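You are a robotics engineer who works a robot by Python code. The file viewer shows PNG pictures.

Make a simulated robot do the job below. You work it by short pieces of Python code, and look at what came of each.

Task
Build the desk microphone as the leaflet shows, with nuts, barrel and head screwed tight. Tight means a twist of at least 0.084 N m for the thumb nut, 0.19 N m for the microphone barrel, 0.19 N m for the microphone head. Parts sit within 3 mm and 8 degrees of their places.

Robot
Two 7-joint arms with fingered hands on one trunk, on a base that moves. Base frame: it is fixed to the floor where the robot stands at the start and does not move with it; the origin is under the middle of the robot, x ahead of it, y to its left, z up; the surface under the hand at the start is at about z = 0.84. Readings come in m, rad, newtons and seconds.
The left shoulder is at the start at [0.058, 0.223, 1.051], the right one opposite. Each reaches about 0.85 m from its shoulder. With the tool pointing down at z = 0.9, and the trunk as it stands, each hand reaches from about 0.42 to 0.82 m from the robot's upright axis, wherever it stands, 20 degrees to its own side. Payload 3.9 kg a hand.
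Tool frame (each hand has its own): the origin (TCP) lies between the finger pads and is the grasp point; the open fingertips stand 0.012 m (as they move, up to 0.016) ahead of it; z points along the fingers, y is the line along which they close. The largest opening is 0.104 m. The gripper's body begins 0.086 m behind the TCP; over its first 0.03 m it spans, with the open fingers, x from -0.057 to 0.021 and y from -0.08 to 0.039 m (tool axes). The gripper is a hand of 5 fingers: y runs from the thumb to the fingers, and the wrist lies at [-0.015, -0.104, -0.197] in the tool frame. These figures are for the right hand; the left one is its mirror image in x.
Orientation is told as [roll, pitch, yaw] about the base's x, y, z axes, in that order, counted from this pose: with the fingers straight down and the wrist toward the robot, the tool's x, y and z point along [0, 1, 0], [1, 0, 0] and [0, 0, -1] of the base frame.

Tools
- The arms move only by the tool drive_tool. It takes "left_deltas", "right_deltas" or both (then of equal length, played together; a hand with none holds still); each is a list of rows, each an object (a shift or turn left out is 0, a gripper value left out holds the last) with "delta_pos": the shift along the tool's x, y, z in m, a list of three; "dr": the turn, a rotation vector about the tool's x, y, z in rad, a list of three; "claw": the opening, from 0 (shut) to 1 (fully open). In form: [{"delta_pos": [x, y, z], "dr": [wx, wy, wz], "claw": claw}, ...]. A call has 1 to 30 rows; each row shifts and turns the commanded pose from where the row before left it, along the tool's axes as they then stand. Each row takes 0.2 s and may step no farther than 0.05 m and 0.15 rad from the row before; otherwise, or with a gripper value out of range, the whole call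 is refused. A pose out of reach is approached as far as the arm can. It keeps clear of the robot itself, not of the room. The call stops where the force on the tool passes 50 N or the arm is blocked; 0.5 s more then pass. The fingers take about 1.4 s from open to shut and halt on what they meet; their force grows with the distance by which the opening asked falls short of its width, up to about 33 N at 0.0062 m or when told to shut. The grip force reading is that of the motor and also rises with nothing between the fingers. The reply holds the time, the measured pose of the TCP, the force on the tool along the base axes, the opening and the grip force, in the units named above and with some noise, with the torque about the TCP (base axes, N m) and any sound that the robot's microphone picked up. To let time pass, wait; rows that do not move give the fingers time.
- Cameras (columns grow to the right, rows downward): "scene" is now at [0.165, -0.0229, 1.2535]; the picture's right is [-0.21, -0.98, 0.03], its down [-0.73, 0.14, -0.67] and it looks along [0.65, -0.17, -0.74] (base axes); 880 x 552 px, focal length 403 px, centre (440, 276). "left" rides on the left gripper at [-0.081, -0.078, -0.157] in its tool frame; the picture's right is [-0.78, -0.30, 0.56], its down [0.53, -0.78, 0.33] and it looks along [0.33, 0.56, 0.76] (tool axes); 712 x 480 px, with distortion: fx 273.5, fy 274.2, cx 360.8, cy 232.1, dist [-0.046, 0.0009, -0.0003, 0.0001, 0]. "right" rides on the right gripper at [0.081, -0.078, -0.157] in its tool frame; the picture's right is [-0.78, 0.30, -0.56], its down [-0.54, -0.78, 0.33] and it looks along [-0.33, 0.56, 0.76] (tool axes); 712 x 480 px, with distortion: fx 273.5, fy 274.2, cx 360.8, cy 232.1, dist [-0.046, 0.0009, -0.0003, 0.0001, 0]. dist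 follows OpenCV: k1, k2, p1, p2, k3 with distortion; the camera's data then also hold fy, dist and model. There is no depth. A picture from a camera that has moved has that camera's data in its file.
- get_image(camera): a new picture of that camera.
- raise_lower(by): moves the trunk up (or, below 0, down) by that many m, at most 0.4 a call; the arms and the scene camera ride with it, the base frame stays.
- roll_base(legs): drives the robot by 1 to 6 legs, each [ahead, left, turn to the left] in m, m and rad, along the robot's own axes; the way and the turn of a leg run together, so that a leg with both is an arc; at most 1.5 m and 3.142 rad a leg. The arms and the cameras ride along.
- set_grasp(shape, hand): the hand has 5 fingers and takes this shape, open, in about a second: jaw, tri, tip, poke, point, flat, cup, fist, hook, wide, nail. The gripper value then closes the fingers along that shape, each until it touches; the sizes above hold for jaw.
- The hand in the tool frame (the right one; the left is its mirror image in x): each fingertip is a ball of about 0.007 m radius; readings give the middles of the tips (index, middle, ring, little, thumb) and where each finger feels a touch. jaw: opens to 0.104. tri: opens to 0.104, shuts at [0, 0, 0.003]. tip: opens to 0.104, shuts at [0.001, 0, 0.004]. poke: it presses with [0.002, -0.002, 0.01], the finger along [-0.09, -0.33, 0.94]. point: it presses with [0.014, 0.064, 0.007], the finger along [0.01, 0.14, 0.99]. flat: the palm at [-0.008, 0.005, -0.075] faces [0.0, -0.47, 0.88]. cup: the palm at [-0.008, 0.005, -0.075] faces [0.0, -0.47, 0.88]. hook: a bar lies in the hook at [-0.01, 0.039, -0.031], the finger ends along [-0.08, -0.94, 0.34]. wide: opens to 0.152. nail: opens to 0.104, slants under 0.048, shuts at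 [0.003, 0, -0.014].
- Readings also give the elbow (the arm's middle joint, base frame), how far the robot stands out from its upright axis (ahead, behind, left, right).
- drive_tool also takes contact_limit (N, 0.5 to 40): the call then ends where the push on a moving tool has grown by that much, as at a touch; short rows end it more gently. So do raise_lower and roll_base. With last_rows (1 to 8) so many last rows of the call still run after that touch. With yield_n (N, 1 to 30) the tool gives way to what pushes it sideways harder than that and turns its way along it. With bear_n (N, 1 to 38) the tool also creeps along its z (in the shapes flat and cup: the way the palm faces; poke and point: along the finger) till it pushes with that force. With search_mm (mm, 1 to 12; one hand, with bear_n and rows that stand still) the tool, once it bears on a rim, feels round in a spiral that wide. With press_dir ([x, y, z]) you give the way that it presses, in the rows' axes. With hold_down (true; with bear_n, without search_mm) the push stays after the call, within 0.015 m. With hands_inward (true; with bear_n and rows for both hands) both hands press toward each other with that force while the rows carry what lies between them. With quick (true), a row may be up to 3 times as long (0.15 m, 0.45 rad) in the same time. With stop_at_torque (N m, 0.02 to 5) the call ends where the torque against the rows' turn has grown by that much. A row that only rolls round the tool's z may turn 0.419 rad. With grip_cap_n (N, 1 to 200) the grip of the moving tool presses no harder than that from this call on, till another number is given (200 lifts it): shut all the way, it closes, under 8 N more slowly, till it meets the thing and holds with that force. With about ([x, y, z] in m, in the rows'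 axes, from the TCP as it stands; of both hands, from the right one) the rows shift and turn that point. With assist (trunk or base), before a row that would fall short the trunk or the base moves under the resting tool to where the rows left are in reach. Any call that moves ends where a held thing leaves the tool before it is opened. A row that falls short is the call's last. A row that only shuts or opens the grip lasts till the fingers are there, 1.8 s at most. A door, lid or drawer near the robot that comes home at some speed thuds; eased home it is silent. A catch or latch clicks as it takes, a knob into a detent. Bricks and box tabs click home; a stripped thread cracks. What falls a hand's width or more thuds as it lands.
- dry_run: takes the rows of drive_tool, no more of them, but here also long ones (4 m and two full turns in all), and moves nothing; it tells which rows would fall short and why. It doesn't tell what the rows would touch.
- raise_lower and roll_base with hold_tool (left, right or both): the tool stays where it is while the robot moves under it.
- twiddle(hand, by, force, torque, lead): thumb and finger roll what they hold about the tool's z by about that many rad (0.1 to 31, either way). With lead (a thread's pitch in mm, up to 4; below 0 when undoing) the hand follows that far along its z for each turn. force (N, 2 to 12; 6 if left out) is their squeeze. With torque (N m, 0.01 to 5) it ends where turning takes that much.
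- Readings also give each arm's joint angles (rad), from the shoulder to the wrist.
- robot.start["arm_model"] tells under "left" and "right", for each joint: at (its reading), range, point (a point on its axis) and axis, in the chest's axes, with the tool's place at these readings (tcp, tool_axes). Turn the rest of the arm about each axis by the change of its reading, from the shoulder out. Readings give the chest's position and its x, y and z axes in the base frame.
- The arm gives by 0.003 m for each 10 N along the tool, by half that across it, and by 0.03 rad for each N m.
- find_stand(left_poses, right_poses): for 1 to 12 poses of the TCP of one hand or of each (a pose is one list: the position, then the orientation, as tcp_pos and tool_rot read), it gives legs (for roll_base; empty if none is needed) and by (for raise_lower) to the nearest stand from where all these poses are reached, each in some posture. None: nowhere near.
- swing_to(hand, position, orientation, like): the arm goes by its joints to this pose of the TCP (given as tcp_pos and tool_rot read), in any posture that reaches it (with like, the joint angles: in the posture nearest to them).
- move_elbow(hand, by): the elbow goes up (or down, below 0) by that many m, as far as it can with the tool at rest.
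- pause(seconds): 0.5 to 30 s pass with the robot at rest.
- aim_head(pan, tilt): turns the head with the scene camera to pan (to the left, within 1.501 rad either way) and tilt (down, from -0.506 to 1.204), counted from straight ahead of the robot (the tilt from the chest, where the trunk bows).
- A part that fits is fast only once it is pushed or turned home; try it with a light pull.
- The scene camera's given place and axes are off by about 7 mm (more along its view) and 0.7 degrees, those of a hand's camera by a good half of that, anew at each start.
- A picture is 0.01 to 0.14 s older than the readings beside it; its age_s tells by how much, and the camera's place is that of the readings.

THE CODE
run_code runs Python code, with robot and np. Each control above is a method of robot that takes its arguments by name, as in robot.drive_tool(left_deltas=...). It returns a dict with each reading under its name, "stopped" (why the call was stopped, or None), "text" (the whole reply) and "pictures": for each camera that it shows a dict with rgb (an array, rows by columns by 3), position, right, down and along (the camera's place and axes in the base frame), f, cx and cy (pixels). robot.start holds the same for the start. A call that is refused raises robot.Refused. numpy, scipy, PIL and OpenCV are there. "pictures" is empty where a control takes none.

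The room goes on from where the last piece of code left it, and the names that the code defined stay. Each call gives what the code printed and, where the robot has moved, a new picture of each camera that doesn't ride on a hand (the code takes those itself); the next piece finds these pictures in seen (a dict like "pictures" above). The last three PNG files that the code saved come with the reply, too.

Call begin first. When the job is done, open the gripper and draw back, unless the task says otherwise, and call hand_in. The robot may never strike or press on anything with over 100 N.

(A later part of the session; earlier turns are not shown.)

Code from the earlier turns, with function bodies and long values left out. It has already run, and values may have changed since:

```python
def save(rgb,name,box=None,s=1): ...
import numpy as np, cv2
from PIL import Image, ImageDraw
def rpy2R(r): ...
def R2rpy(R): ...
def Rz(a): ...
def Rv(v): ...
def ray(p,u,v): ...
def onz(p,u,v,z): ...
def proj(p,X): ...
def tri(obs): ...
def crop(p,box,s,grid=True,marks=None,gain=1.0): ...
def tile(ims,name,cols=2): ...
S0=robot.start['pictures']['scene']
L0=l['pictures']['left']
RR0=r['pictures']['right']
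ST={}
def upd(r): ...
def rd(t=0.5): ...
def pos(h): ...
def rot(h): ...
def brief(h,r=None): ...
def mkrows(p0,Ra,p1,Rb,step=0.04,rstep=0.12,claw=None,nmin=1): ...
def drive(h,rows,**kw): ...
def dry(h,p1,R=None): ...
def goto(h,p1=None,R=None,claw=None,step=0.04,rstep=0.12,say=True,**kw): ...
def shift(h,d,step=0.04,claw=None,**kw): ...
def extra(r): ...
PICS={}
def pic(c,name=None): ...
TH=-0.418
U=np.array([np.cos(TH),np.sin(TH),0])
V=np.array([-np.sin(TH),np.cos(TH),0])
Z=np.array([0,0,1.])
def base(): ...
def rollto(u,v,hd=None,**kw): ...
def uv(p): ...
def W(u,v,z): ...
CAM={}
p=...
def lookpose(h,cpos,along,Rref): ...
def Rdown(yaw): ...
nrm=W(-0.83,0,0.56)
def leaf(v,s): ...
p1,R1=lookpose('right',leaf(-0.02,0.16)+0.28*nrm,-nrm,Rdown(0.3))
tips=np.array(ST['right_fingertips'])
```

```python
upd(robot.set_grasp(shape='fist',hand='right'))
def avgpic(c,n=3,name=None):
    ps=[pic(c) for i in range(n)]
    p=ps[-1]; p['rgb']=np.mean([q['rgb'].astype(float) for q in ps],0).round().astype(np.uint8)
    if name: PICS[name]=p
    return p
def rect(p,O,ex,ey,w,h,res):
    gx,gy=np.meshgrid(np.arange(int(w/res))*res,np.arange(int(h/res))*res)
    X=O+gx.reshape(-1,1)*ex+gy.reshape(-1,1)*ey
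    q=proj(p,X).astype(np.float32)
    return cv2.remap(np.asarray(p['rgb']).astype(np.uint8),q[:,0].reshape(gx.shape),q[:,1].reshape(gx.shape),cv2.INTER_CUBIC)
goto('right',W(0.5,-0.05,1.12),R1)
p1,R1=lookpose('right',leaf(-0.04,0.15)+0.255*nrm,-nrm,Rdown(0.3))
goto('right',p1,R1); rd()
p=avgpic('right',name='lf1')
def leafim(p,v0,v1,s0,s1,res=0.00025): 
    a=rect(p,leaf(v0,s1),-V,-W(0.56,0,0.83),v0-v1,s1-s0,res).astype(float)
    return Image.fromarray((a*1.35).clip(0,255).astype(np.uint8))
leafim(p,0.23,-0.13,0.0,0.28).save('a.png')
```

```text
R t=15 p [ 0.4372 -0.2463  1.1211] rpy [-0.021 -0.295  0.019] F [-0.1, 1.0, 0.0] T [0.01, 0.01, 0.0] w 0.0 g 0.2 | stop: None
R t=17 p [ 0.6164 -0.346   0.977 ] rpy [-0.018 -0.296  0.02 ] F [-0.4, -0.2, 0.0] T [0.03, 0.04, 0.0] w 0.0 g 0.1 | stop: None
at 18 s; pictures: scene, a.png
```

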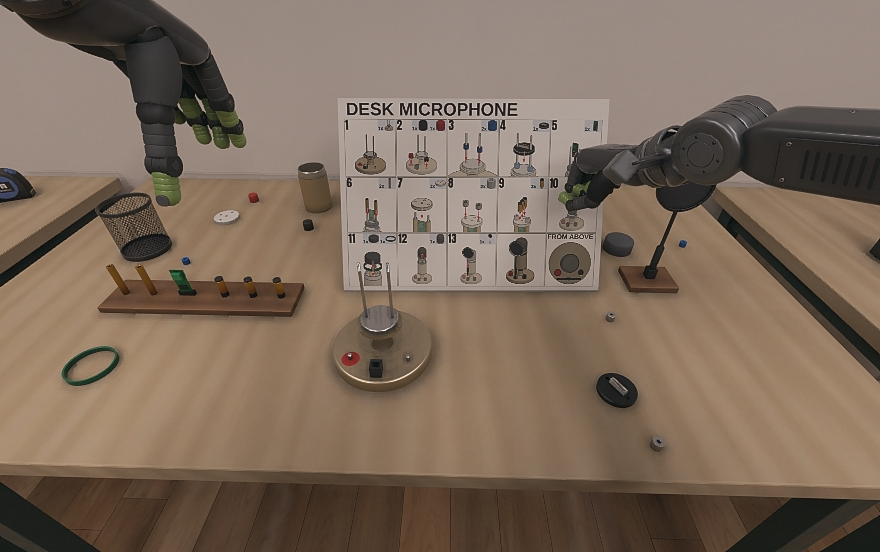

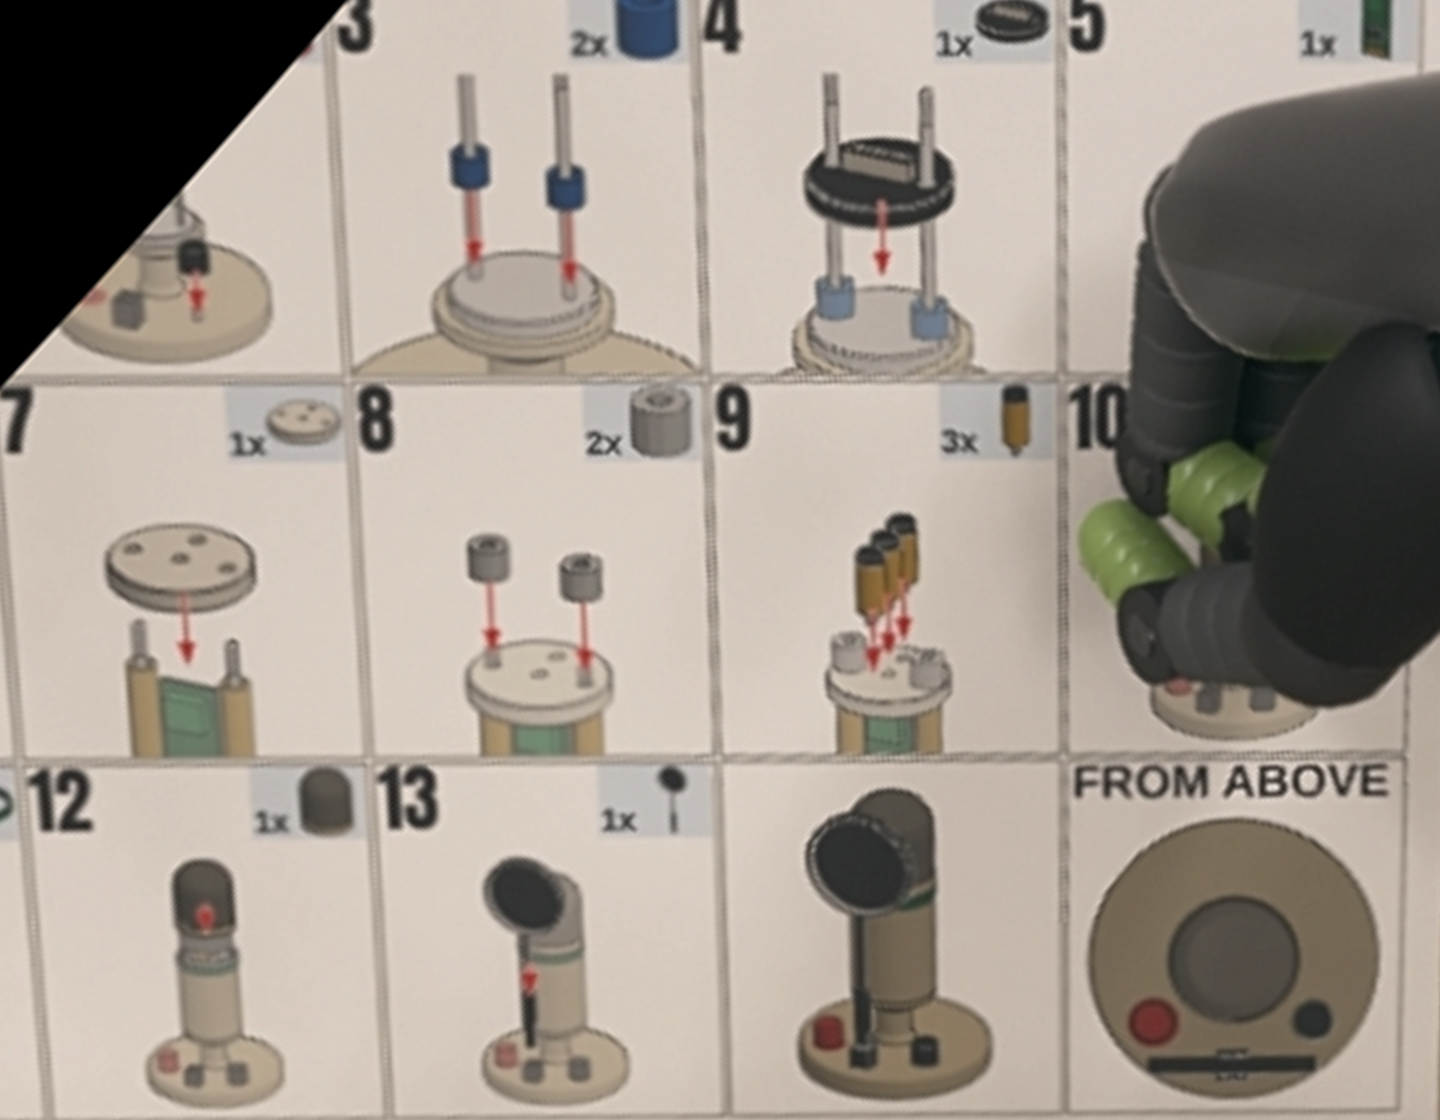

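```python
p1,R1=lookpose('right',leaf(0.14,0.17)+0.265*nrm,-nrm,Rdown(0.3))
goto('right',p1,R1); rd()
p=avgpic('right',name='lf2')
leafim(p,0.32,0.10,0.0,0.30,0.00028).save('a.png')
goto('right',W(0.5,-0.05,1.12),R1)
goto('right',W(0.42,-0.2,1.15),Rdown(0))
upd(robot.set_grasp(shape='fist',hand='left'))
p1,R1=lookpose('left',leaf(0.02,0.2)+0.265*nrm,-nrm,Rdown(-0.3))
print(uv(p1)); print(dry('left',p1,R1))
```

```text
R t=19 p [ 0.6551 -0.2635  0.9869] rpy [-0.02  -0.297  0.011] F [0.3, -0.5, 0.0] T [0.01, 0.01, -0.03] w 0.0 g 0.0 | stop: None
  off by 0.0912 m 0.005 rad
R t=21 p [ 0.433  -0.2467  1.1183] rpy [-0.02  -0.301  0.011] F [-0.4, 1.4, -0.7] T [0.0, -0.03, -0.01] w 0.0 g 0.1 | stop: None
  off by 0.0045 m 0.006 rad
R t=23 p [ 0.3031 -0.3545  1.1494] rpy [ 0.003  0.004 -0.416] F [0.4, 1.0, -0.3] T [-0.01, 0.0, -0.01] w 0.0 g 0.0 | stop: None
[0.722  0.0461 1.0248]
every row is in reach
left fingertips at the last pose, as now bent (base frame): [[0.659, -0.239, 1.077], [0.67, -0.227, 1.075], [0.679, -0.215, 1.077], [0.688, -0.206, 1.081], [0.672, -0.275, 1.049]]
at 24 s; pictures: scene, a.png
```

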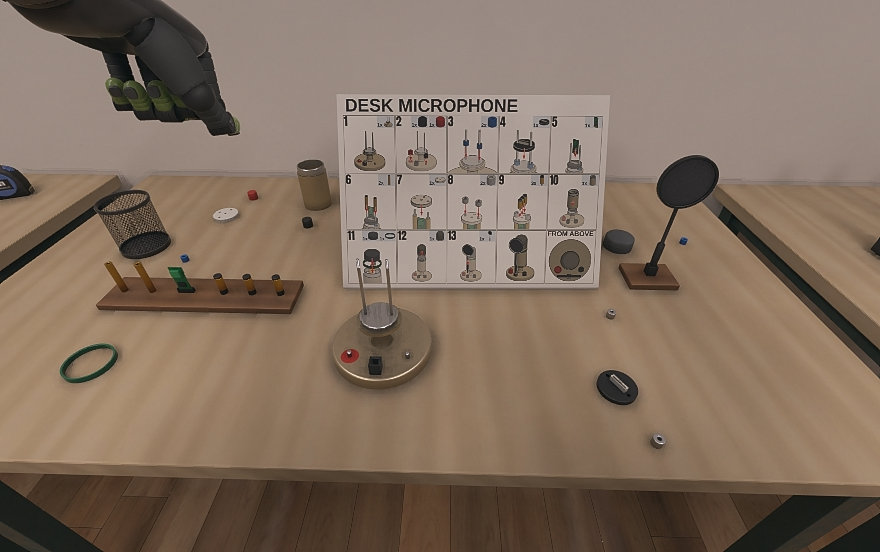

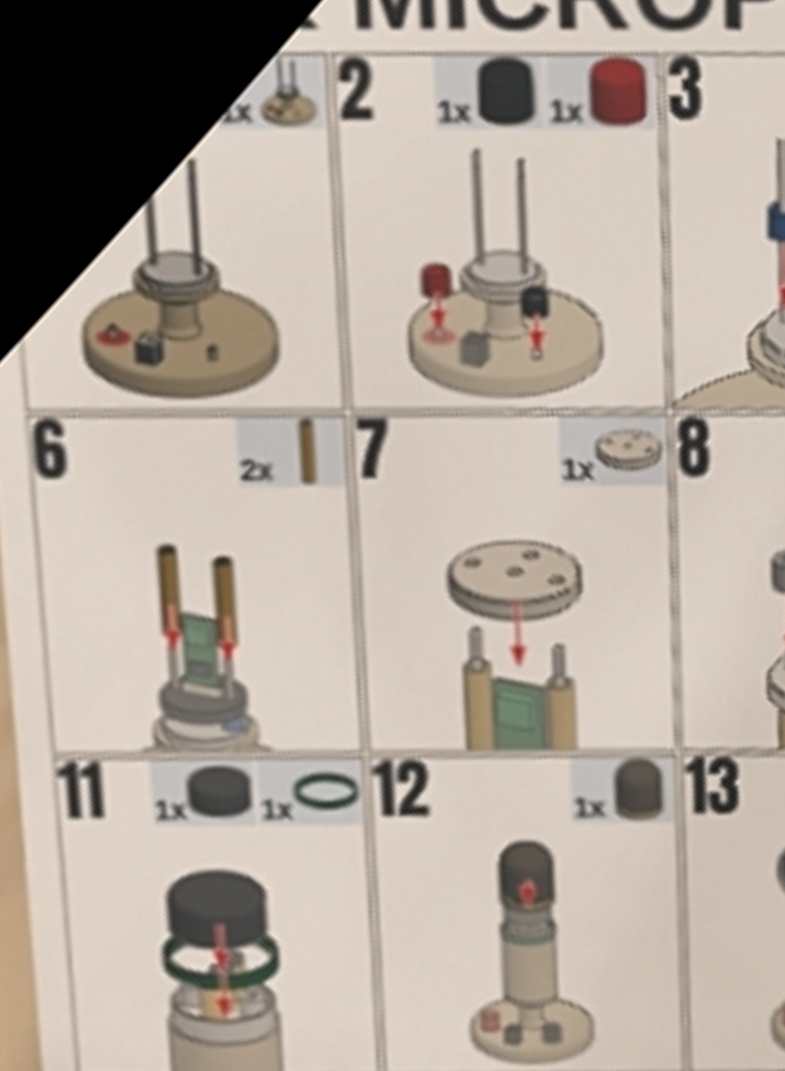

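```python
def safe(h,p1=None,R=None,**kw):
    p1=pos(h) if p1 is None else np.array(p1,float)
    t=dry(h,p1,R)
    if not t.startswith('every row is in reach'):
        print(t); raise RuntimeError('not in reach')
    return goto(h,p1,R,**kw)
safe('left',W(0.58,0.1,1.13),R1)
safe('left',p1,R1); rd()
p=avgpic('left',name='lf3')
leafim(p,0.06,-0.14,0.07,0.31,0.00025).save('a.png')
safe('left',W(0.55,0.15,1.14),R1)
```

```text
L t=26 p [ 0.5702 -0.1405  1.132 ] rpy [ 0.022 -0.291 -0.851] F [-0.2, 0.0, 0.6] T [0.01, -0.04, 0.01] w 0.0003 g 0.1 | stop: None
  off by 0.0041 m 0.006 rad
L t=28 p [ 0.6809 -0.2532  1.0235] rpy [ 0.018 -0.302 -0.852] F [0.3, -0.8, -0.5] T [0.0, 0.02, 0.01] w 0.0003 g 0.0 | stop: None
L t=30 p [ 0.5637 -0.0882  1.1394] rpy [ 0.022 -0.302 -0.852] F [-1.1, 0.6, -0.8] T [-0.02, 0.01, -0.02] w 0.0003 g 0.0 | stop: None
at 30 s; pictures: scene, a.png
```

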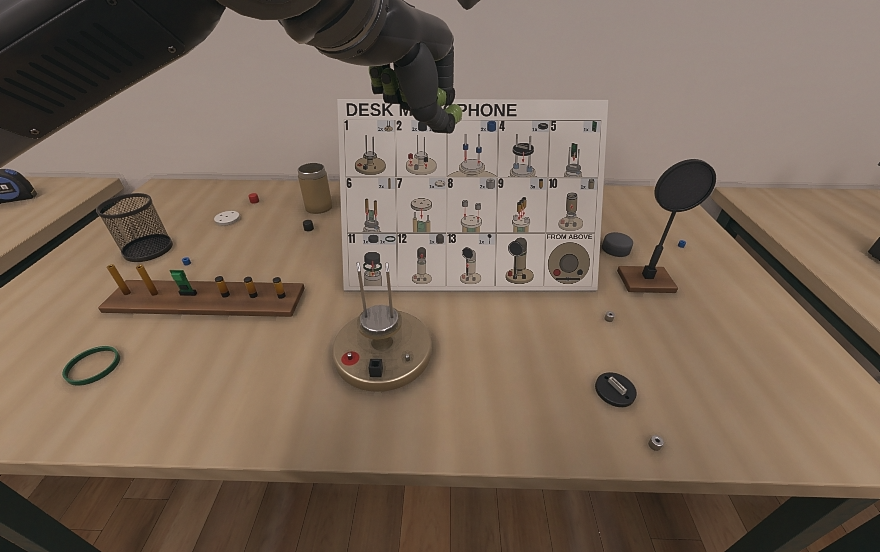

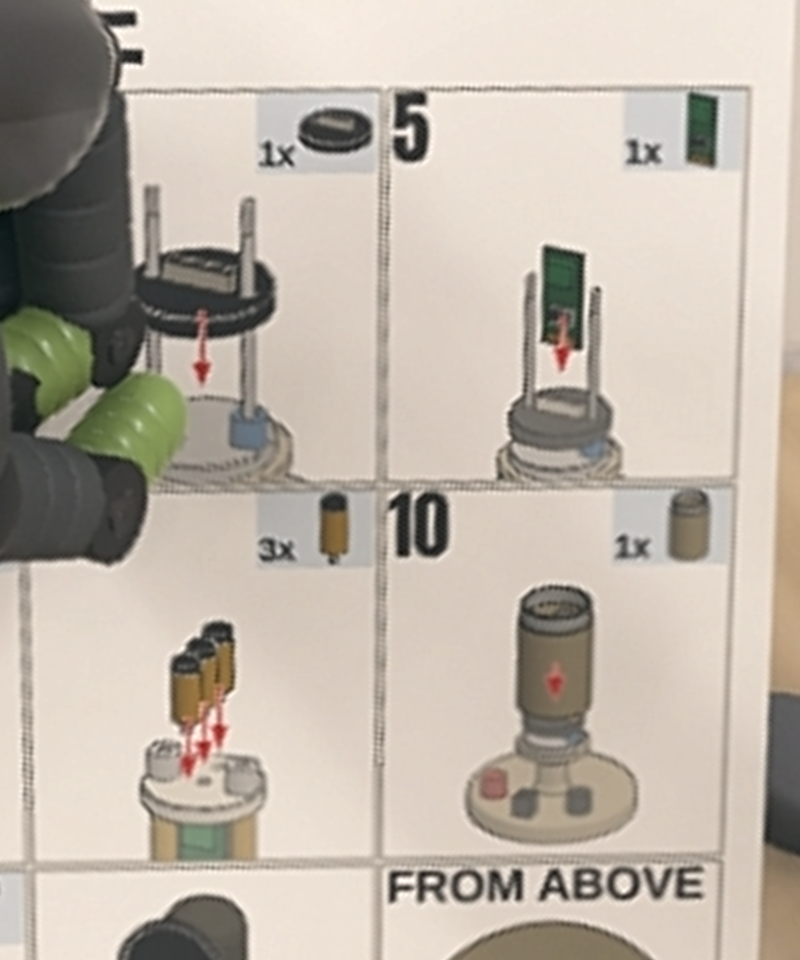

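```python
CAL=[PICS['lf1'],PICS['lf2'],PICS['lf3']]
def tryview(h,p,R,scene=False):
    t=dry(h,p,R)
    if not t.startswith('every row is in reach'):
        print('skip',h,np.round(uv(p),2),t[:150].replace('\n',' ')); return None
    goto(h,p,R,say=False); rd(0.8)
    q=avgpic(h,2); CAL.append(q)
    if scene: CAL.append(avgpic('scene',2))
    return q
def Rt(yaw,pitch=0,roll=0): return rpy2R([roll,pitch,TH+yaw])
for (u,v,z,y,pt,rl) in [(0.58,0.25,1.10,-0.6,-0.2,0),(0.58,0.3,1.08,-1.1,0,0),(0.6,0.38,1.08,-0.8,-0.3,0.2),(0.52,0.33,1.06,-0.3,0,0),(0.52,0.22,1.08,0.1,-0.2,0),(0.5,0.2,1.08,0.4,-0.1,-0.2),(0.5,0.36,1.06,0,0.1,0),(0.5,0.36,0.97,-0.3,0,0),(0.5,0.42,1.1,-0.3,0,0)]:
    tryview('left',W(u,v,z),Rt(y,pt,rl))
CAL.append(avgpic('scene',2))
ims=[crop(q,(0,0,712,480),0.6,False) for q in CAL[3:-1]]
tile(ims,'a.png',3)
```

```text
L t=50 p [0.6287 0.1857 1.1006] rpy [-0.002  0.001 -0.72 ] F [-0.9, 0.5, 0.1] T [0.01, 0.01, -0.02] w 0.0003 g 0.1 | stop: None
  off by 0.0050 m 0.003 rad
at 51 s; pictures: scene, a.png
```

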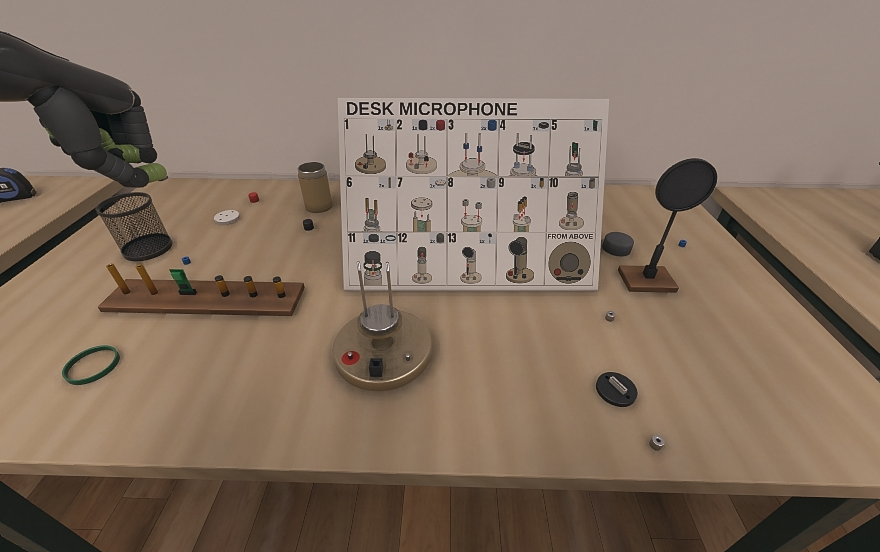

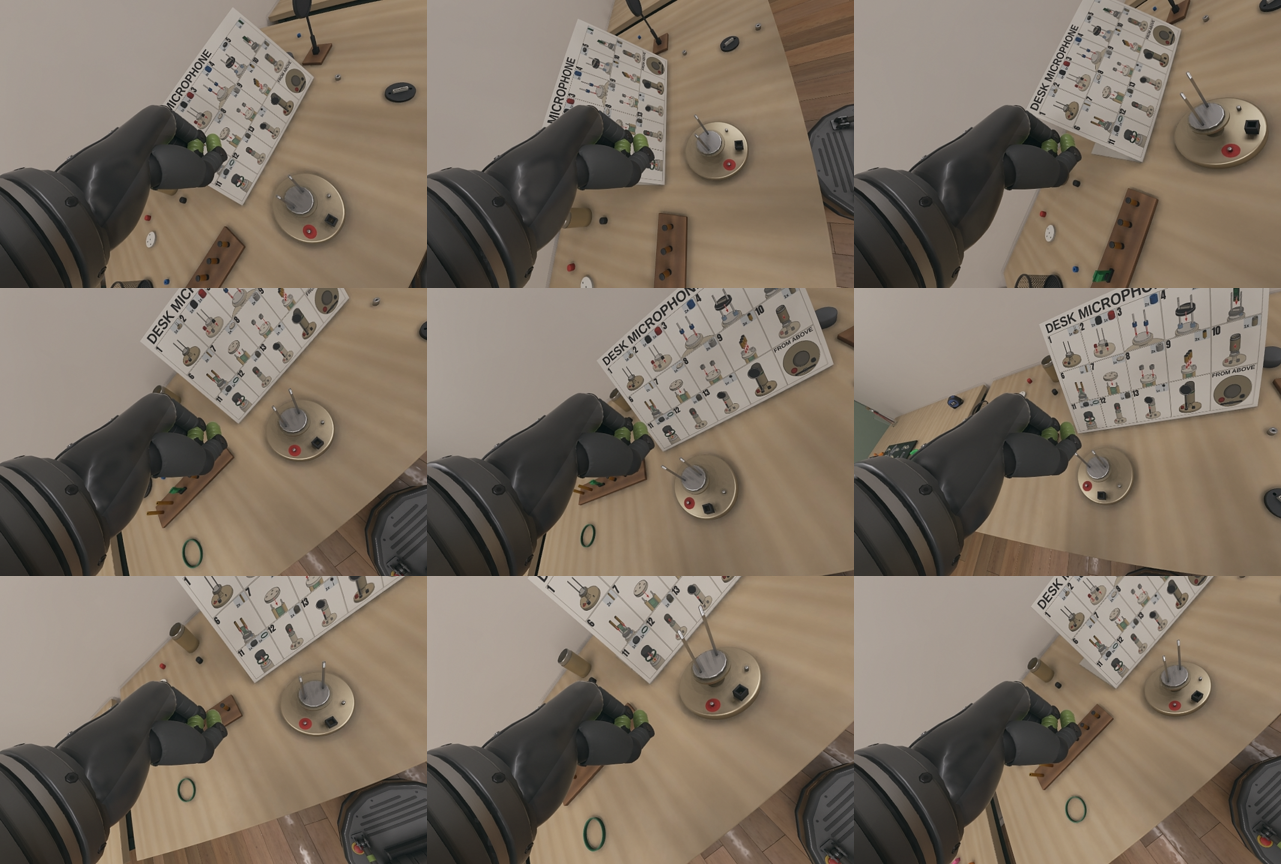

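```python
n0=len(CAL)
for (u,v,z,y,pt,rl) in [(0.5,-0.08,1.08,0.3,0,0),(0.56,-0.05,1.08,0.8,-0.1,0),(0.55,0.0,1.06,1.2,0,0),(0.55,-0.05,1.05,0.7,-0.3,-0.2),(0.5,0.05,1.0,0.5,0,0),(0.52,0.05,0.96,0.9,0.0,0),(0.5,0.0,1.06,0.0,0.1,0.2),(0.5,0.02,1.08,-0.3,-0.2,0),(0.42,-0.12,1.0,0,0,0),(0.42,-0.2,1.13,0,0,0)]:
    tryview('right',W(u,v,z),Rt(y,pt,rl))
ims=[crop(q,(0,0,712,480),0.5,False) for q in CAL[n0:]]
tile(ims,'a.png',4)
for pan,tl in [(0.4,0.5),(-0.5,0.7),(0,0.25),(0.1,0.7)]:
    upd(robot.aim_head(pan=pan,tilt=tl)); rd(); CAL.append(avgpic('scene',2))
import pickle; pickle.dump(CAL,open('cal.pkl','wb'))
```

```text
R t=52 p [ 0.424  -0.2713  1.0808] rpy [-0.004 -0.003 -0.115] F [-0.3, 0.1, -0.9] T [-0.02, 0.03, 0.02] w 0.0 g 0.1 | stop: None
  off by 0.0049 m 0.006 rad
at 81 s; pictures: scene, a.png
```

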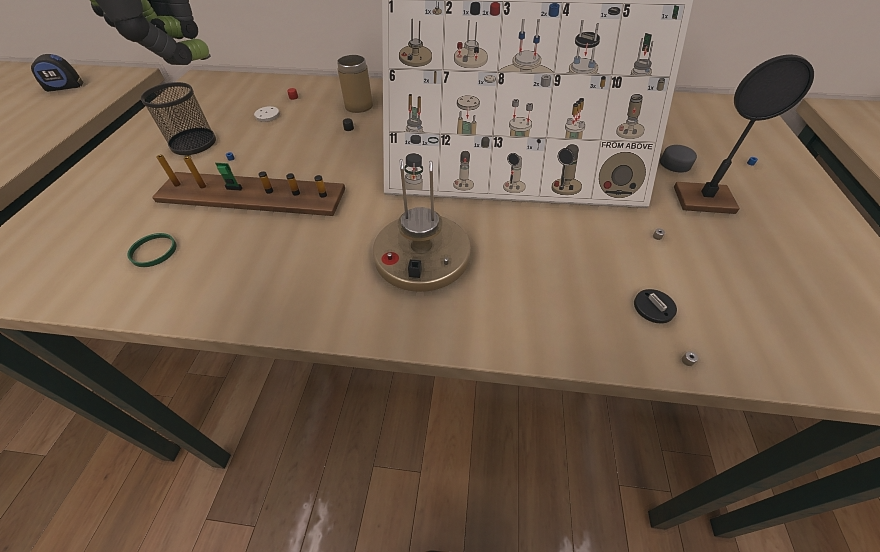

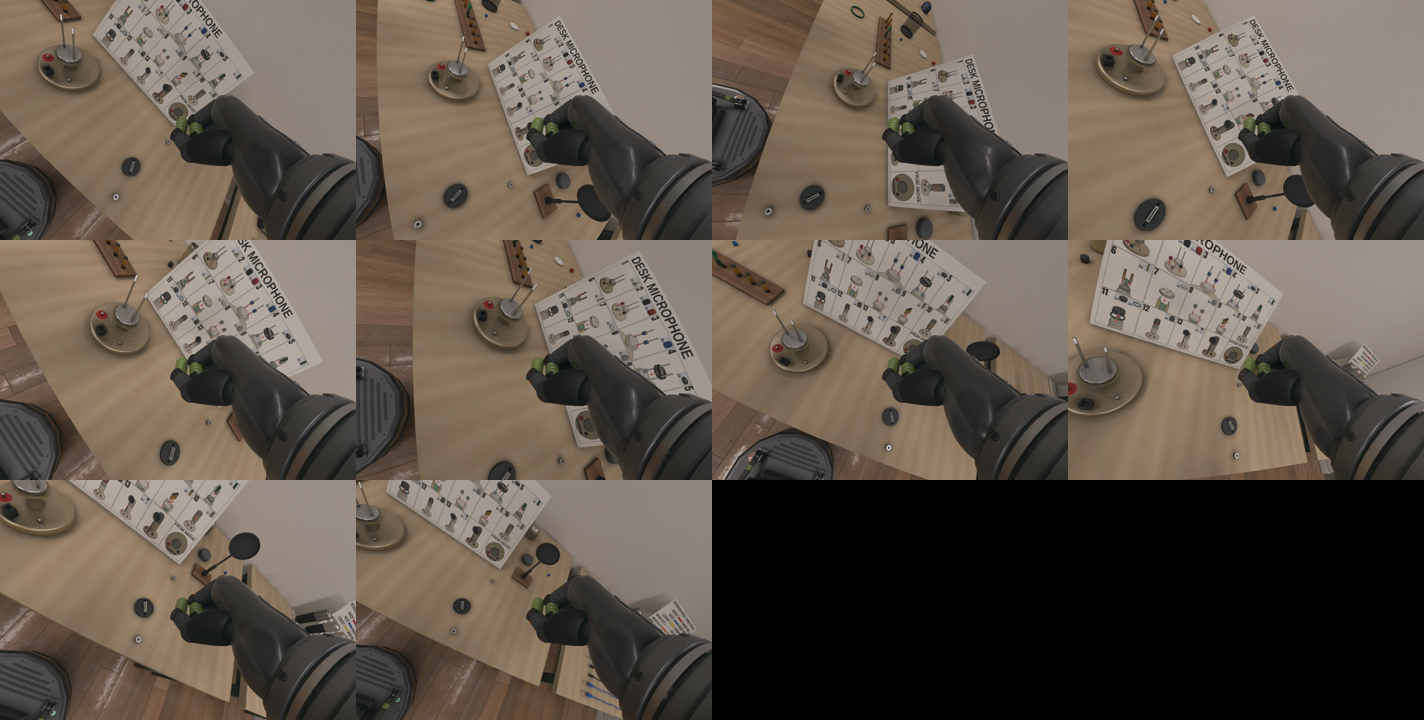

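```python
from scipy.optimize import least_squares
res=0.0005
O=leaf(0.34,0.34); ex=-V; ey=-W(0.56,0,0.83); ey=ey/np.linalg.norm(ey)
def gray(a): 
    g=cv2.cvtColor(a,cv2.COLOR_RGB2GRAY).astype(np.float32); return cv2.GaussianBlur(g,(0,0),1.5)
refi=[i for i,q in enumerate(CAL) if q['cam']=='scene'][-2]
RG=[gray(rect(q,O,ex,ey,0.5,0.38,res)) for q in CAL]
ref=RG[refi]
pts=cv2.goodFeaturesToTrack(ref,150,0.05,28,blockSize=15)[:,0].astype(int)
pts=[p for p in pts if 95<p[0]<905 and 70<p[1]<650 and not(p[0]<230 and p[1]>540)]
print(len(pts))
obs=[]; hw=20; sr=36
for i,(q,g) in enumerate(zip(CAL,RG)):
    for j,(x,y) in enumerate(pts):
        T=ref[y-hw:y+hw+1,x-hw:x+hw+1]; Sg=g[y-hw-sr:y+hw+sr+1,x-hw-sr:x+hw+sr+1]
        if Sg.shape!=(2*(hw+sr)+1,)*2: continue
        m=cv2.matchTemplate(Sg,T,cv2.TM_CCOEFF_NORMED); _,mx,_,(a,b)=cv2.minMaxLoc(m)
        if mx<0.9 or a in(0,2*sr) or b in(0,2*sr): continue
        da=0.5*(m[b,a-1]-m[b,a+1])/(m[b,a-1]-2*mx+m[b,a+1]); db=0.5*(m[b-1,a]-m[b+1,a])/(m[b-1,a]-2*mx+m[b+1,a])
        X=O+(x+a+da-sr)*res*ex+(y+b+db-sr)*res*ey
        px=proj(q,X)
        if 10<px[0]<q['rgb'].shape[1]-10 and 10<px[1]<q['rgb'].shape[0]-10: obs.append((i,j,*px))
obs=np.array(obs); print(len(obs),np.bincount(obs[:,0].astype(int)))
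def corr(q,c):
    q=dict(q); Rc=np.stack([q['right'],q['down'],q['along']],1)
    u_,_,vt=np.linalg.svd(Rc); Rc=u_@vt
    q['position']=q['position']+Rc@c[:3]; R2=Rc@Rv(c[3:6]); q['right'],q['down'],q['along']=R2.T; return q
P2=np.array([[x*res,y*res] for x,y in pts]); ci={'left':0,'right':1,'scene':2}
I=obs[:,0].astype(int); J=obs[:,1].astype(int)
def unpack(x):
    C=x[:18].reshape(3,6); pl=x[18:21]; p2=x[21:].reshape(-1,2)
    n=np.cross(ex,ey); X=O+p2[:,:1]*ex+p2[:,1:]*ey+(pl[0]+pl[1]*p2[:,:1]+pl[2]*p2[:,1:])*n
    return C,X
def fun(x):
    C,X=unpack(x); out=np.zeros((len(obs),2))
    for i,q in enumerate(CAL):
        k=I==i
        if k.any(): out[k]=proj(corr(q,C[ci[q['cam']]]),X[J[k]])-obs[k,2:]
    return np.r_[out.ravel(),x[:18]/0.02]
x0=np.r_[np.zeros(21),P2.ravel()]
sol=least_squares(fun,x0,loss='soft_l1',f_scale=0.3,x_scale=0.001,max_nfev=25)
C,X=unpack(sol.x); print(C*1000,sol.x[18:21])
e=sol.fun[:-18].reshape(-1,2)
for i,q in enumerate(CAL):
    k=I==i
    if k.any(): print(i,q['cam'],k.sum(),np.median(e[k],0).round(2),np.median(np.linalg.norm(e[k],axis=1)).round(2))
```

```text
132
2186 [ 79  90  65  89   4  10  82 118 119  42  32  55 126 103  90  52 101  90  79  96  98  41  60 127 104 132 102]
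[[  3.407   -0.1824  -1.1994 -10.2527   8.1558   0.3359]
 [ -0.8625  -3.982   -3.3252   1.7967  -4.5089  -6.8125]
 [ -0.4005   2.3967 -10.1463  -1.7819   5.1331  -2.375 ]] [-0.043   0.013   0.0693]
0 right 79 [ 0.58 -0.27] 0.79
1 right 90 [-0.89  0.02] 0.91
2 left 65 [-0.03 -0.13] 0.4
3 left 89 [0.1  0.32] 0.35
4 left 4 [ 1.43 -4.39] 5.58
5 left 10 [-0.11  0.41] 0.8
6 left 82 [-0.57 -0.09] 0.62
7 left 118 [-0.09 -0.12] 0.19
8 left 119 [1.06 0.06] 1.07
9 left 42 [-0.06  0.07] 0.17
10 left 32 [-0.45 -0.6 ] 0.74
11 left 55 [0.05 0.75] 0.76
12 scene 126 [0.02 0.02] 0.13
13 right 103 [-0.39 -0.3 ] 0.51
14 right 90 [0.5  0.11] 0.52
15 right 52 [-0.06  0.43] 0.46
16 right 101 [-0.27 -0.44] 0.51
17 right 90 [ 0.73 -0.59] 0.93
18 right 79 [-0.27  0.18] 0.47
19 right 96 [0.4  0.33] 0.53
20 right 98 [-0.05  0.95] 0.99
21 right 41 [ 0.31 -0.88] 0.95
22 right 60 [-0.53  0.8 ] 0.95
23 scene 127 [-0.08  0.04] 0.17
24 scene 104 [ 0.04 -0.01] 0.11
25 scene 132 [ 0.   -0.06] 0.11
26 scene 102 [0.05 0.05] 0.16
at 81 s; pictures: none, as the robot has not moved
```

```python
from scipy.sparse import lil_matrix
keep=~np.isin(I,[4,5]); obs2=obs[keep]; I2=I[keep]; J2=J[keep]; N=len(CAL); M=len(P2)
def fun2(x,sp,sr_):
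    C,X=unpack(x[:21+2*M]); D=x[21+2*M:].reshape(N,6); out=np.zeros((len(obs2),2))
    for i,q in enumerate(CAL):
        k=I2==i
        if k.any(): out[k]=proj(corr(q,C[ci[q['cam']]]+D[i]),X[J2[k]])-obs2[k,2:]
    w=np.array([[1/sp]*3+[1/sr_]*3])*np.array([[5 if q['cam']=='scene' else 1] for q in CAL])
    return np.r_[out.ravel()/0.3,x[:18]/0.006,(D*w).ravel()]
sp_=lil_matrix((2*len(obs2)+18+6*N,21+2*M+6*N),dtype=int)
for n,(i,j) in enumerate(zip(I2,J2)):
    c=ci[CAL[i]['cam']]
    for cols in (range(6*c,6*c+6),range(18,21),range(21+2*j,23+2*j),range(21+2*M+6*i,27+2*M+6*i)):
        for cc in cols: sp_[2*n,cc]=1; sp_[2*n+1,cc]=1
for n in range(18): sp_[2*len(obs2)+n,n]=1
for n in range(6*N): sp_[2*len(obs2)+18+n,21+2*M+n]=1
from scipy.optimize._numdiff import approx_derivative
x=np.r_[sol.x,np.zeros(6*N)]
for it in range(8):
    f=fun2(x,0.0007,0.002); Jm=approx_derivative(lambda y:fun2(y,0.0007,0.002),x,method='2-point',abs_step=1e-7,sparsity=sp_.tocsr()).toarray()
    w=np.ones(len(f)); w[:2*len(obs2)]=1/np.sqrt(1+f[:2*len(obs2)]**2)
    dx=np.linalg.lstsq(Jm*w[:,None],-f*w,rcond=None)[0]; x=x+dx
C,X=unpack(x[:21+2*M]); D=x[21+2*M:].reshape(N,6); print(C*1000,x[18:21]); 
cov=np.linalg.pinv((Jm*w[:,None]).T@(Jm*w[:,None])); print(np.sqrt(np.diag(cov))[:18].reshape(3,6)*1000)
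e=fun2(x,0.0007,0.002)[:2*len(obs2)].reshape(-1,2)*0.3
for i,q in enumerate(CAL):
    k=I2==i
    if k.any(): print(i,q['cam'],np.median(np.linalg.norm(e[k],axis=1)).round(2),(D[i]*1000).round(1))
```

```text
[[ 5.0014  1.1516 -0.2356 -8.8697  5.6676 -0.2277]
 [-0.9264 -3.8479 -2.2425  1.4695 -6.8304 -6.4774]
 [-0.8792  3.3083 -9.6206 -2.0838  5.4318 -2.2694]] [-0.0431  0.0141  0.0697]
[[0.5969 0.5908 0.7049 1.2964 1.1945 1.0152]
 [0.5623 0.5345 0.6665 1.1329 1.054  0.9034]
 [0.3341 0.5661 0.4759 0.6823 0.7313 0.6223]]
0 right 0.13 [ 0.5  0.3 -0.8  0.5 -1.2  0.6]
1 right 0.12 [-1.1 -0.   0.2 -0.9 -1.1  0.3]
2 left 0.12 [-0.3  0.1  0.  -0.1  0.3 -0. ]
3 left 0.06 [ 0.2  0.1  0.7 -0.5  0.8  0.4]
6 left 0.09 [-0.5  0.2 -0.5  0.3 -0.9  0.3]
7 left 0.08 [ 0.3 -0.1 -0.2 -0.  -0.7 -0.7]
8 left 0.08 [ 0.6 -0.1 -0.3 -0.9  1.3 -0.3]
9 left 0.1 [-0.1 -0.1 -0.1  0.4 -0.7  0.9]
10 left 0.13 [-0.3 -0.5  0.1  1.2 -0.8  0. ]
11 left 0.12 [ 0.1  0.4  0.2 -1.3  1.3 -0.6]
12 scene 0.1 [ 0.  0. -0.  0.  0.  0.]
13 right 0.07 [-0.3  0.3 -1.2  0.7 -0.5 -0.2]
14 right 0.07 [ 0.4 -0.1 -0.1 -0.1  0.8  0.6]
15 right 0.07 [-0.2 -0.  -0.1 -0.8  0.8  0.1]
16 right 0.06 [-0.2 -0.4 -0.2  1.  -0.9 -0. ]
17 right 0.05 [ 0.9 -0.6  0.6  1.7  0.9 -0. ]
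18 right 0.07 [ 0.6 -0.1  1.   1.   0.   0.5]
19 right 0.06 [ 0.4  0.2 -0.2 -1.1  0.9 -0.6]
20 right 0.07 [-0.6  0.3  0.9 -2.2 -0.  -0.7]
21 right 0.05 [ 0.2 -0.3 -0.4  1.8  0.7 -0.7]
22 right 0.09 [-0.5  0.3  0.3 -1.5 -1.2 -0.5]
23 scene 0.09 [-0.   0.   0.  -0.  -0.2 -0.2]
24 scene 0.07 [ 0.  -0.   0.   0.   0.   0.2]
25 scene 0.1 [0.  0.  0.  0.  0.1 0.1]
26 scene 0.09 [ 0.   0.  -0.  -0.   0.  -0.1]
at 81 s; pictures: none, as the robot has not moved
```

```python
CC={c:C[i].copy() for c,i in ci.items()}
CALC=[corr(q,CC[q['cam']]+D[i]) for i,q in enumerate(CAL)]
_pic=pic
def pic(c,name=None):
    p=corr(_pic(c),CC[c])
    if name: PICS[name]=p
    return p
def around(p,X,hw,s,**kw):
    c=proj(p,X); hw=(hw,hw) if np.isscalar(hw) else hw
    return crop(p,(c[0]-hw[0],c[1]-hw[1],c[0]+hw[0],c[1]+hw[1]),s,**kw)
S0c,L0c,R0c=corr(S0,CC['scene']),corr(L0,CC['left']),corr(RR0,CC['right'])
print(uv(tri([(S0c,349,195),(L0c,371,220),(R0c,130,19)])[0]),uv(tri([(S0c,600,228),(L0c,645,154),(R0c,291,233)])[0]))
print(uv(tri([(S0c,604,377),(R0c,85,354)])[0]), uv(onz(CALC[26],690,357,0.845)))
Bc=W(0.55,0.22,0.9)
tile([around(CALC[i],Bc,95,3.7,gain=1.2) for i in (10,5,17,20)],'a.png',2)
```

```text
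[0.67   0.294  0.8412] [ 0.6787 -0.1223  0.8435]
[ 0.4086 -0.1099  0.8468] [ 0.4102 -0.1105  0.845 ]
at 81 s; pictures: a.png
```

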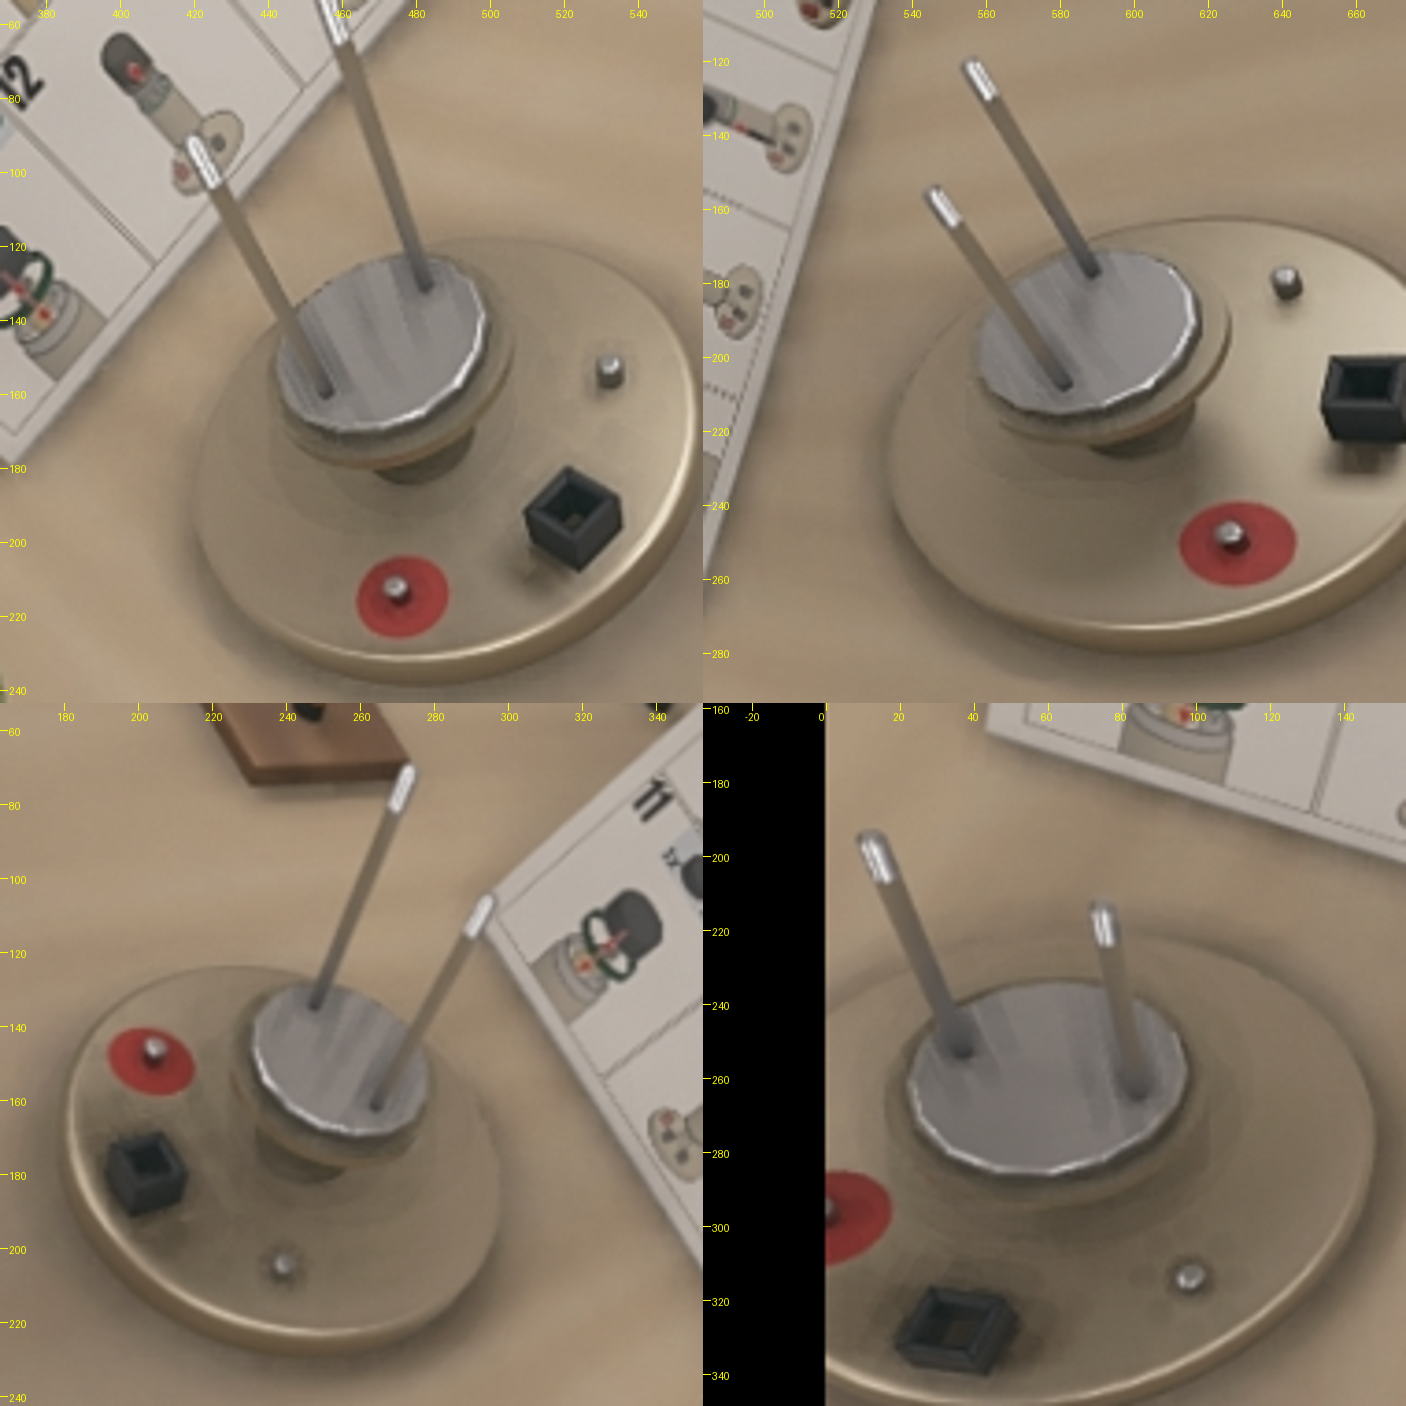

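```python
TL=[]
def views(items,name='a.png',cols=2,gain=1.2,marks=None,grid=False):
    """items: (pic, X or pixel, halfwidth, scale)"""
    global TL
    TL=[]; ims=[]
    for p,X,hw,s in items:
        c=proj(p,X) if len(X)==3 else X; hw=(hw,hw) if np.isscalar(hw) else hw
        box=[int(round(b)) for b in (c[0]-hw[0],c[1]-hw[1],c[0]+hw[0],c[1]+hw[1])]
        mk=None if marks is None else np.atleast_2d(proj(p,np.array(marks)))
        ims.append(crop(p,box,s,grid=grid,gain=gain,marks=mk)); TL.append([p,box,s])
    w=max(i.width for i in ims); h=max(i.height for i in ims)
    for k,t in enumerate(TL): t.append(((k%cols)*w,(k//cols)*h,w,h))
    if name: tile(ims,name,cols)
def T(x,y):
    for p,box,s,(ox,oy,w,h) in TL:
        if ox<=x<ox+w and oy<=y<oy+h: return (p,box[0]+(x-ox)/s-0.5,box[1]+(y-oy)/s-0.5)
def TT(*pts,name=''):
    X,e=tri([T(*p) for p in pts]); print(name,uv(X),e); return X
def TZ(pt,z,name=''):
    X=onz(*T(*pt),z); print(name,uv(X)); return X
views([(CALC[i],Bc,95,3.7) for i in (10,5,17,20)],None)
rodL=TT((196,143),(933,192),(407,770),(871,838),name='rodL top')
rodR=TT((972,64),(486,901),(1103,909),name='rodR top')
fL=TT((326,392),(1065,383),(315,1005),(963,1049),name='footL')
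fR=TT((426,286),(1094,270),(377,1105),(1139,1092),name='footR')
pinL=TT((395,587),(1229,533),(155,1047),name='pinL')
pinR=TT((609,365),(1285,277),(285,1264),(1189,1276),name='pinR')
TT((402,596),(1238,543),(151,1061),name='red disc')
sock=TT((572,505),(147,1161),(957,1320),name='socket')
print(np.linalg.norm(fL-fR))
views([(CALC[23],W(0.88,0.5,0.86),(130,80),5.4)],'a.png')
```

```text
rodL top [0.5427 0.2338 0.9939] [0.001, 0.0003, 0.0002, 0.0009]
rodR top [0.5422 0.1997 0.994 ] [0.0002, 0.0003, 0.0005]
footL [0.5433 0.2339 0.9077] [0.0003, 0.0005, 0.0003, 0.0005]
footR [0.5427 0.1999 0.9078] [0.0007, 0.0005, 0.0007, 0.0003]
pinL [0.5137 0.2555 0.8664] [0.0001, 0.0002, 0.0003]
pinR [0.5125 0.1796 0.8667] [0.0002, 0.0005, 0.0004, 0.0004]
red disc [0.5132 0.2552 0.8596] [0.0001, 0.0004, 0.0002]
socket [0.4914 0.2176 0.8757] [0.0005, 0.0005, 0.0009]
0.03402935047061674
at 81 s; pictures: a.png
```

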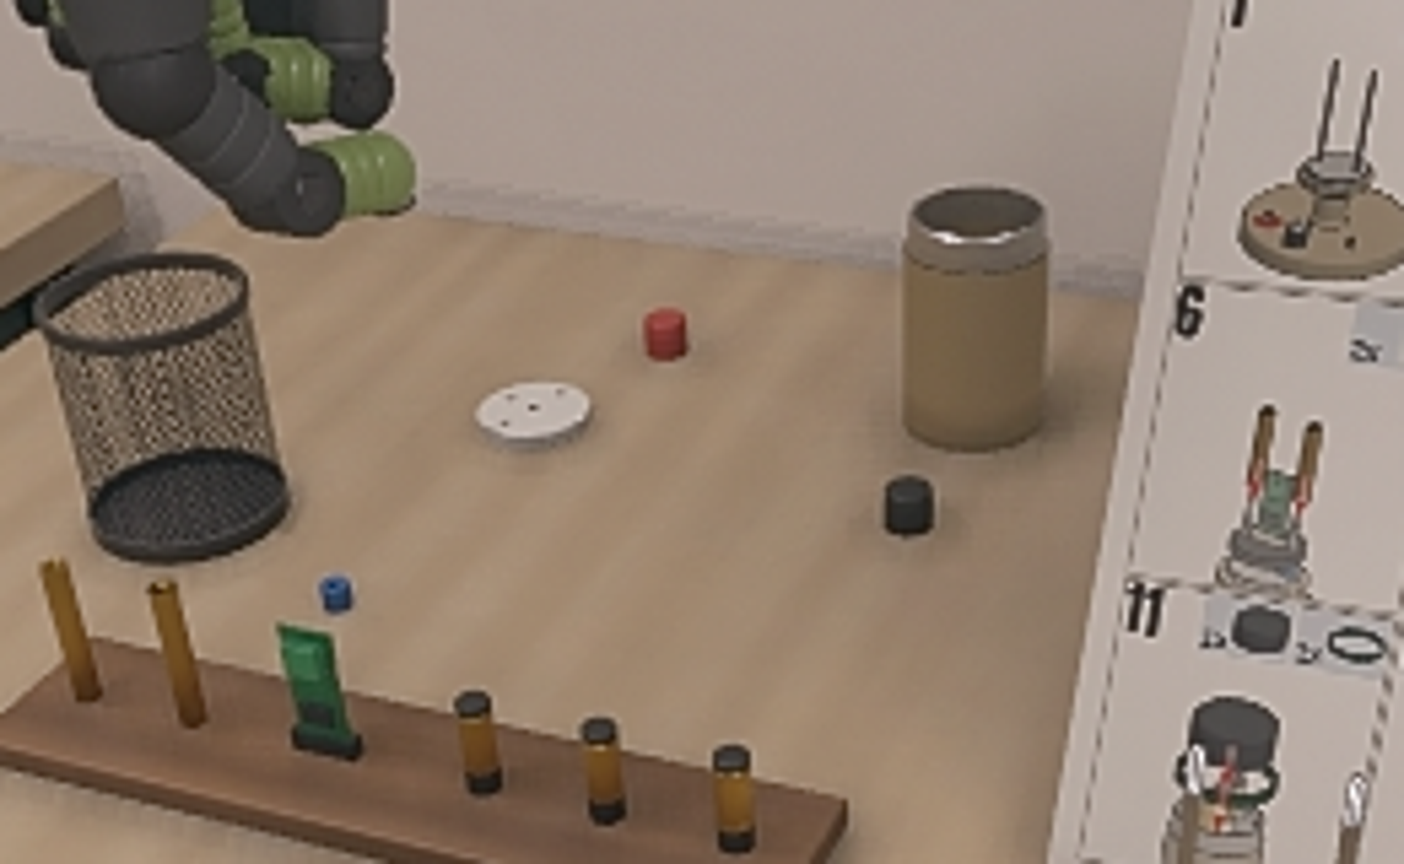

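```python
def claw(h,c,n=1,**kw): return drive(h,[{'claw':float(c)}]*n,**kw)
safe('left',W(0.45,0.28,1.06),Rt(-1.2))
upd(robot.aim_head(pan=0.3,tilt=0.4))
ims=[]
for sh in ('tip','nail','tri'):
    upd(robot.set_grasp(shape=sh,hand='left'))
    for c in (0.6,0.35,0.2,0.1,0.0):
        claw('left',c); rd(); print(sh,c,ST['left_grip_width'],ST['left_finger_force'],np.round(np.array(ST['left_fingertips'])*1000,1).tolist())
        if c==0.2:
            p=pic('scene'); q=pic('left'); ims+= [around(p,pos('left')+[0,0,0.03],(110,90),2.1,gain=1.4,grid=False),around(q,pos('left'),(110,90),2.1,gain=1.4,grid=False)]
tile(ims[0::2]+ims[1::2],'a.png',3)
```

```text
L t=83 p [0.5226 0.0717 1.0582] rpy [ 0.003  0.003 -1.622] F [0.2, 0.0, 0.0] T [-0.02, 0.01, 0.0] w 0.0003 g 0.0 | stop: None
tip 0.6 0.0657 0.0 [[0.5, 38.6, 4.0], [8.5, -3.4, -47.2], [24.8, -7.3, -55.6], [36.1, -7.9, -61.7], [-0.5, -38.6, 3.0]]
tip 0.35 0.035 0.0 [[0.4, 25.0, 4.5], [9.6, -4.3, -46.8], [24.7, -6.7, -56.2], [36.1, -7.9, -61.7], [0.2, -25.8, 2.9]]
tip 0.2 0.02 0.0 [[0.2, 17.3, 4.3], [9.6, -4.3, -46.8], [24.7, -6.7, -56.2], [36.1, -7.9, -61.7], [0.8, -18.2, 4.1]]
tip 0.1 0.0079 0.1 [[-1.0, 11.6, 4.4], [7.6, -3.8, -47.0], [24.8, -7.7, -55.2], [36.5, -8.2, -62.2], [-0.1, -13.0, 2.7]]
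tip 0.0 0.0004 33.2 [[-5.9, -16.2, -5.3], [9.0, 0.2, -52.6], [24.3, -6.8, -62.0], [36.1, -8.2, -67.5], [6.1, 10.8, -5.8]]
nail 0.6 0.0627 0.1 [[0.1, 38.0, -2.8], [9.0, -3.5, -46.9], [24.4, -6.8, -54.5], [35.5, -7.4, -60.5], [0.8, -39.2, -4.1]]
nail 0.35 0.0368 0.0 [[-2.3, 25.2, -13.5], [9.5, -3.3, -47.6], [24.9, -6.7, -55.8], [35.7, -7.8, -62.1], [-2.3, -26.0, -15.5]]
nail 0.2 0.02 0.1 [[-2.0, 17.4, -13.1], [9.0, -3.8, -48.3], [24.4, -6.9, -55.1], [36.9, -7.8, -62.1], [-2.8, -18.9, -15.5]]
nail 0.1 0.0109 0.2 [[-2.6, 12.0, -14.3], [8.9, -3.6, -46.7], [24.4, -6.9, -55.1], [35.8, -8.0, -62.5], [-2.9, -12.2, -15.0]]
nail 0.0 0.0 32.4 [[-4.8, 3.0, -14.2], [9.6, -4.1, -52.3], [25.0, -7.0, -60.5], [35.3, -7.2, -66.4], [-1.7, -5.1, -16.1]]
tri 0.6 0.0617 0.0 [[-8.2, 37.9, 4.4], [8.8, 37.5, 4.4], [24.9, -7.1, -55.0], [37.3, -7.0, -61.8], [0.7, -39.0, 2.7]]
tri 0.35 0.0384 0.1 [[-8.3, 25.1, 3.9], [9.0, 24.7, 3.9], [23.8, -7.4, -55.9], [36.5, -7.2, -61.9], [0.2, -26.2, 2.6]]
tri 0.2 0.0205 0.0 [[-8.1, 17.2, 4.6], [8.5, 16.8, 4.1], [25.3, -6.5, -55.2], [36.7, -8.3, -62.8], [-0.6, -17.6, 2.8]]
tri 0.1 0.0113 0.1 [[-7.7, 12.3, 4.0], [9.1, 12.5, 4.2], [24.1, -7.0, -56.1], [36.6, -8.1, -62.1], [0.0, -12.7, 3.1]]
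tri 0.0 0.0 32.6 [[-9.3, 3.1, 3.4], [8.8, 0.3, 1.3], [24.6, -8.4, -62.2], [36.6, -7.8, -67.2], [-0.3, 3.4, 0.5]]
at 113 s; pictures: scene, a.png
```

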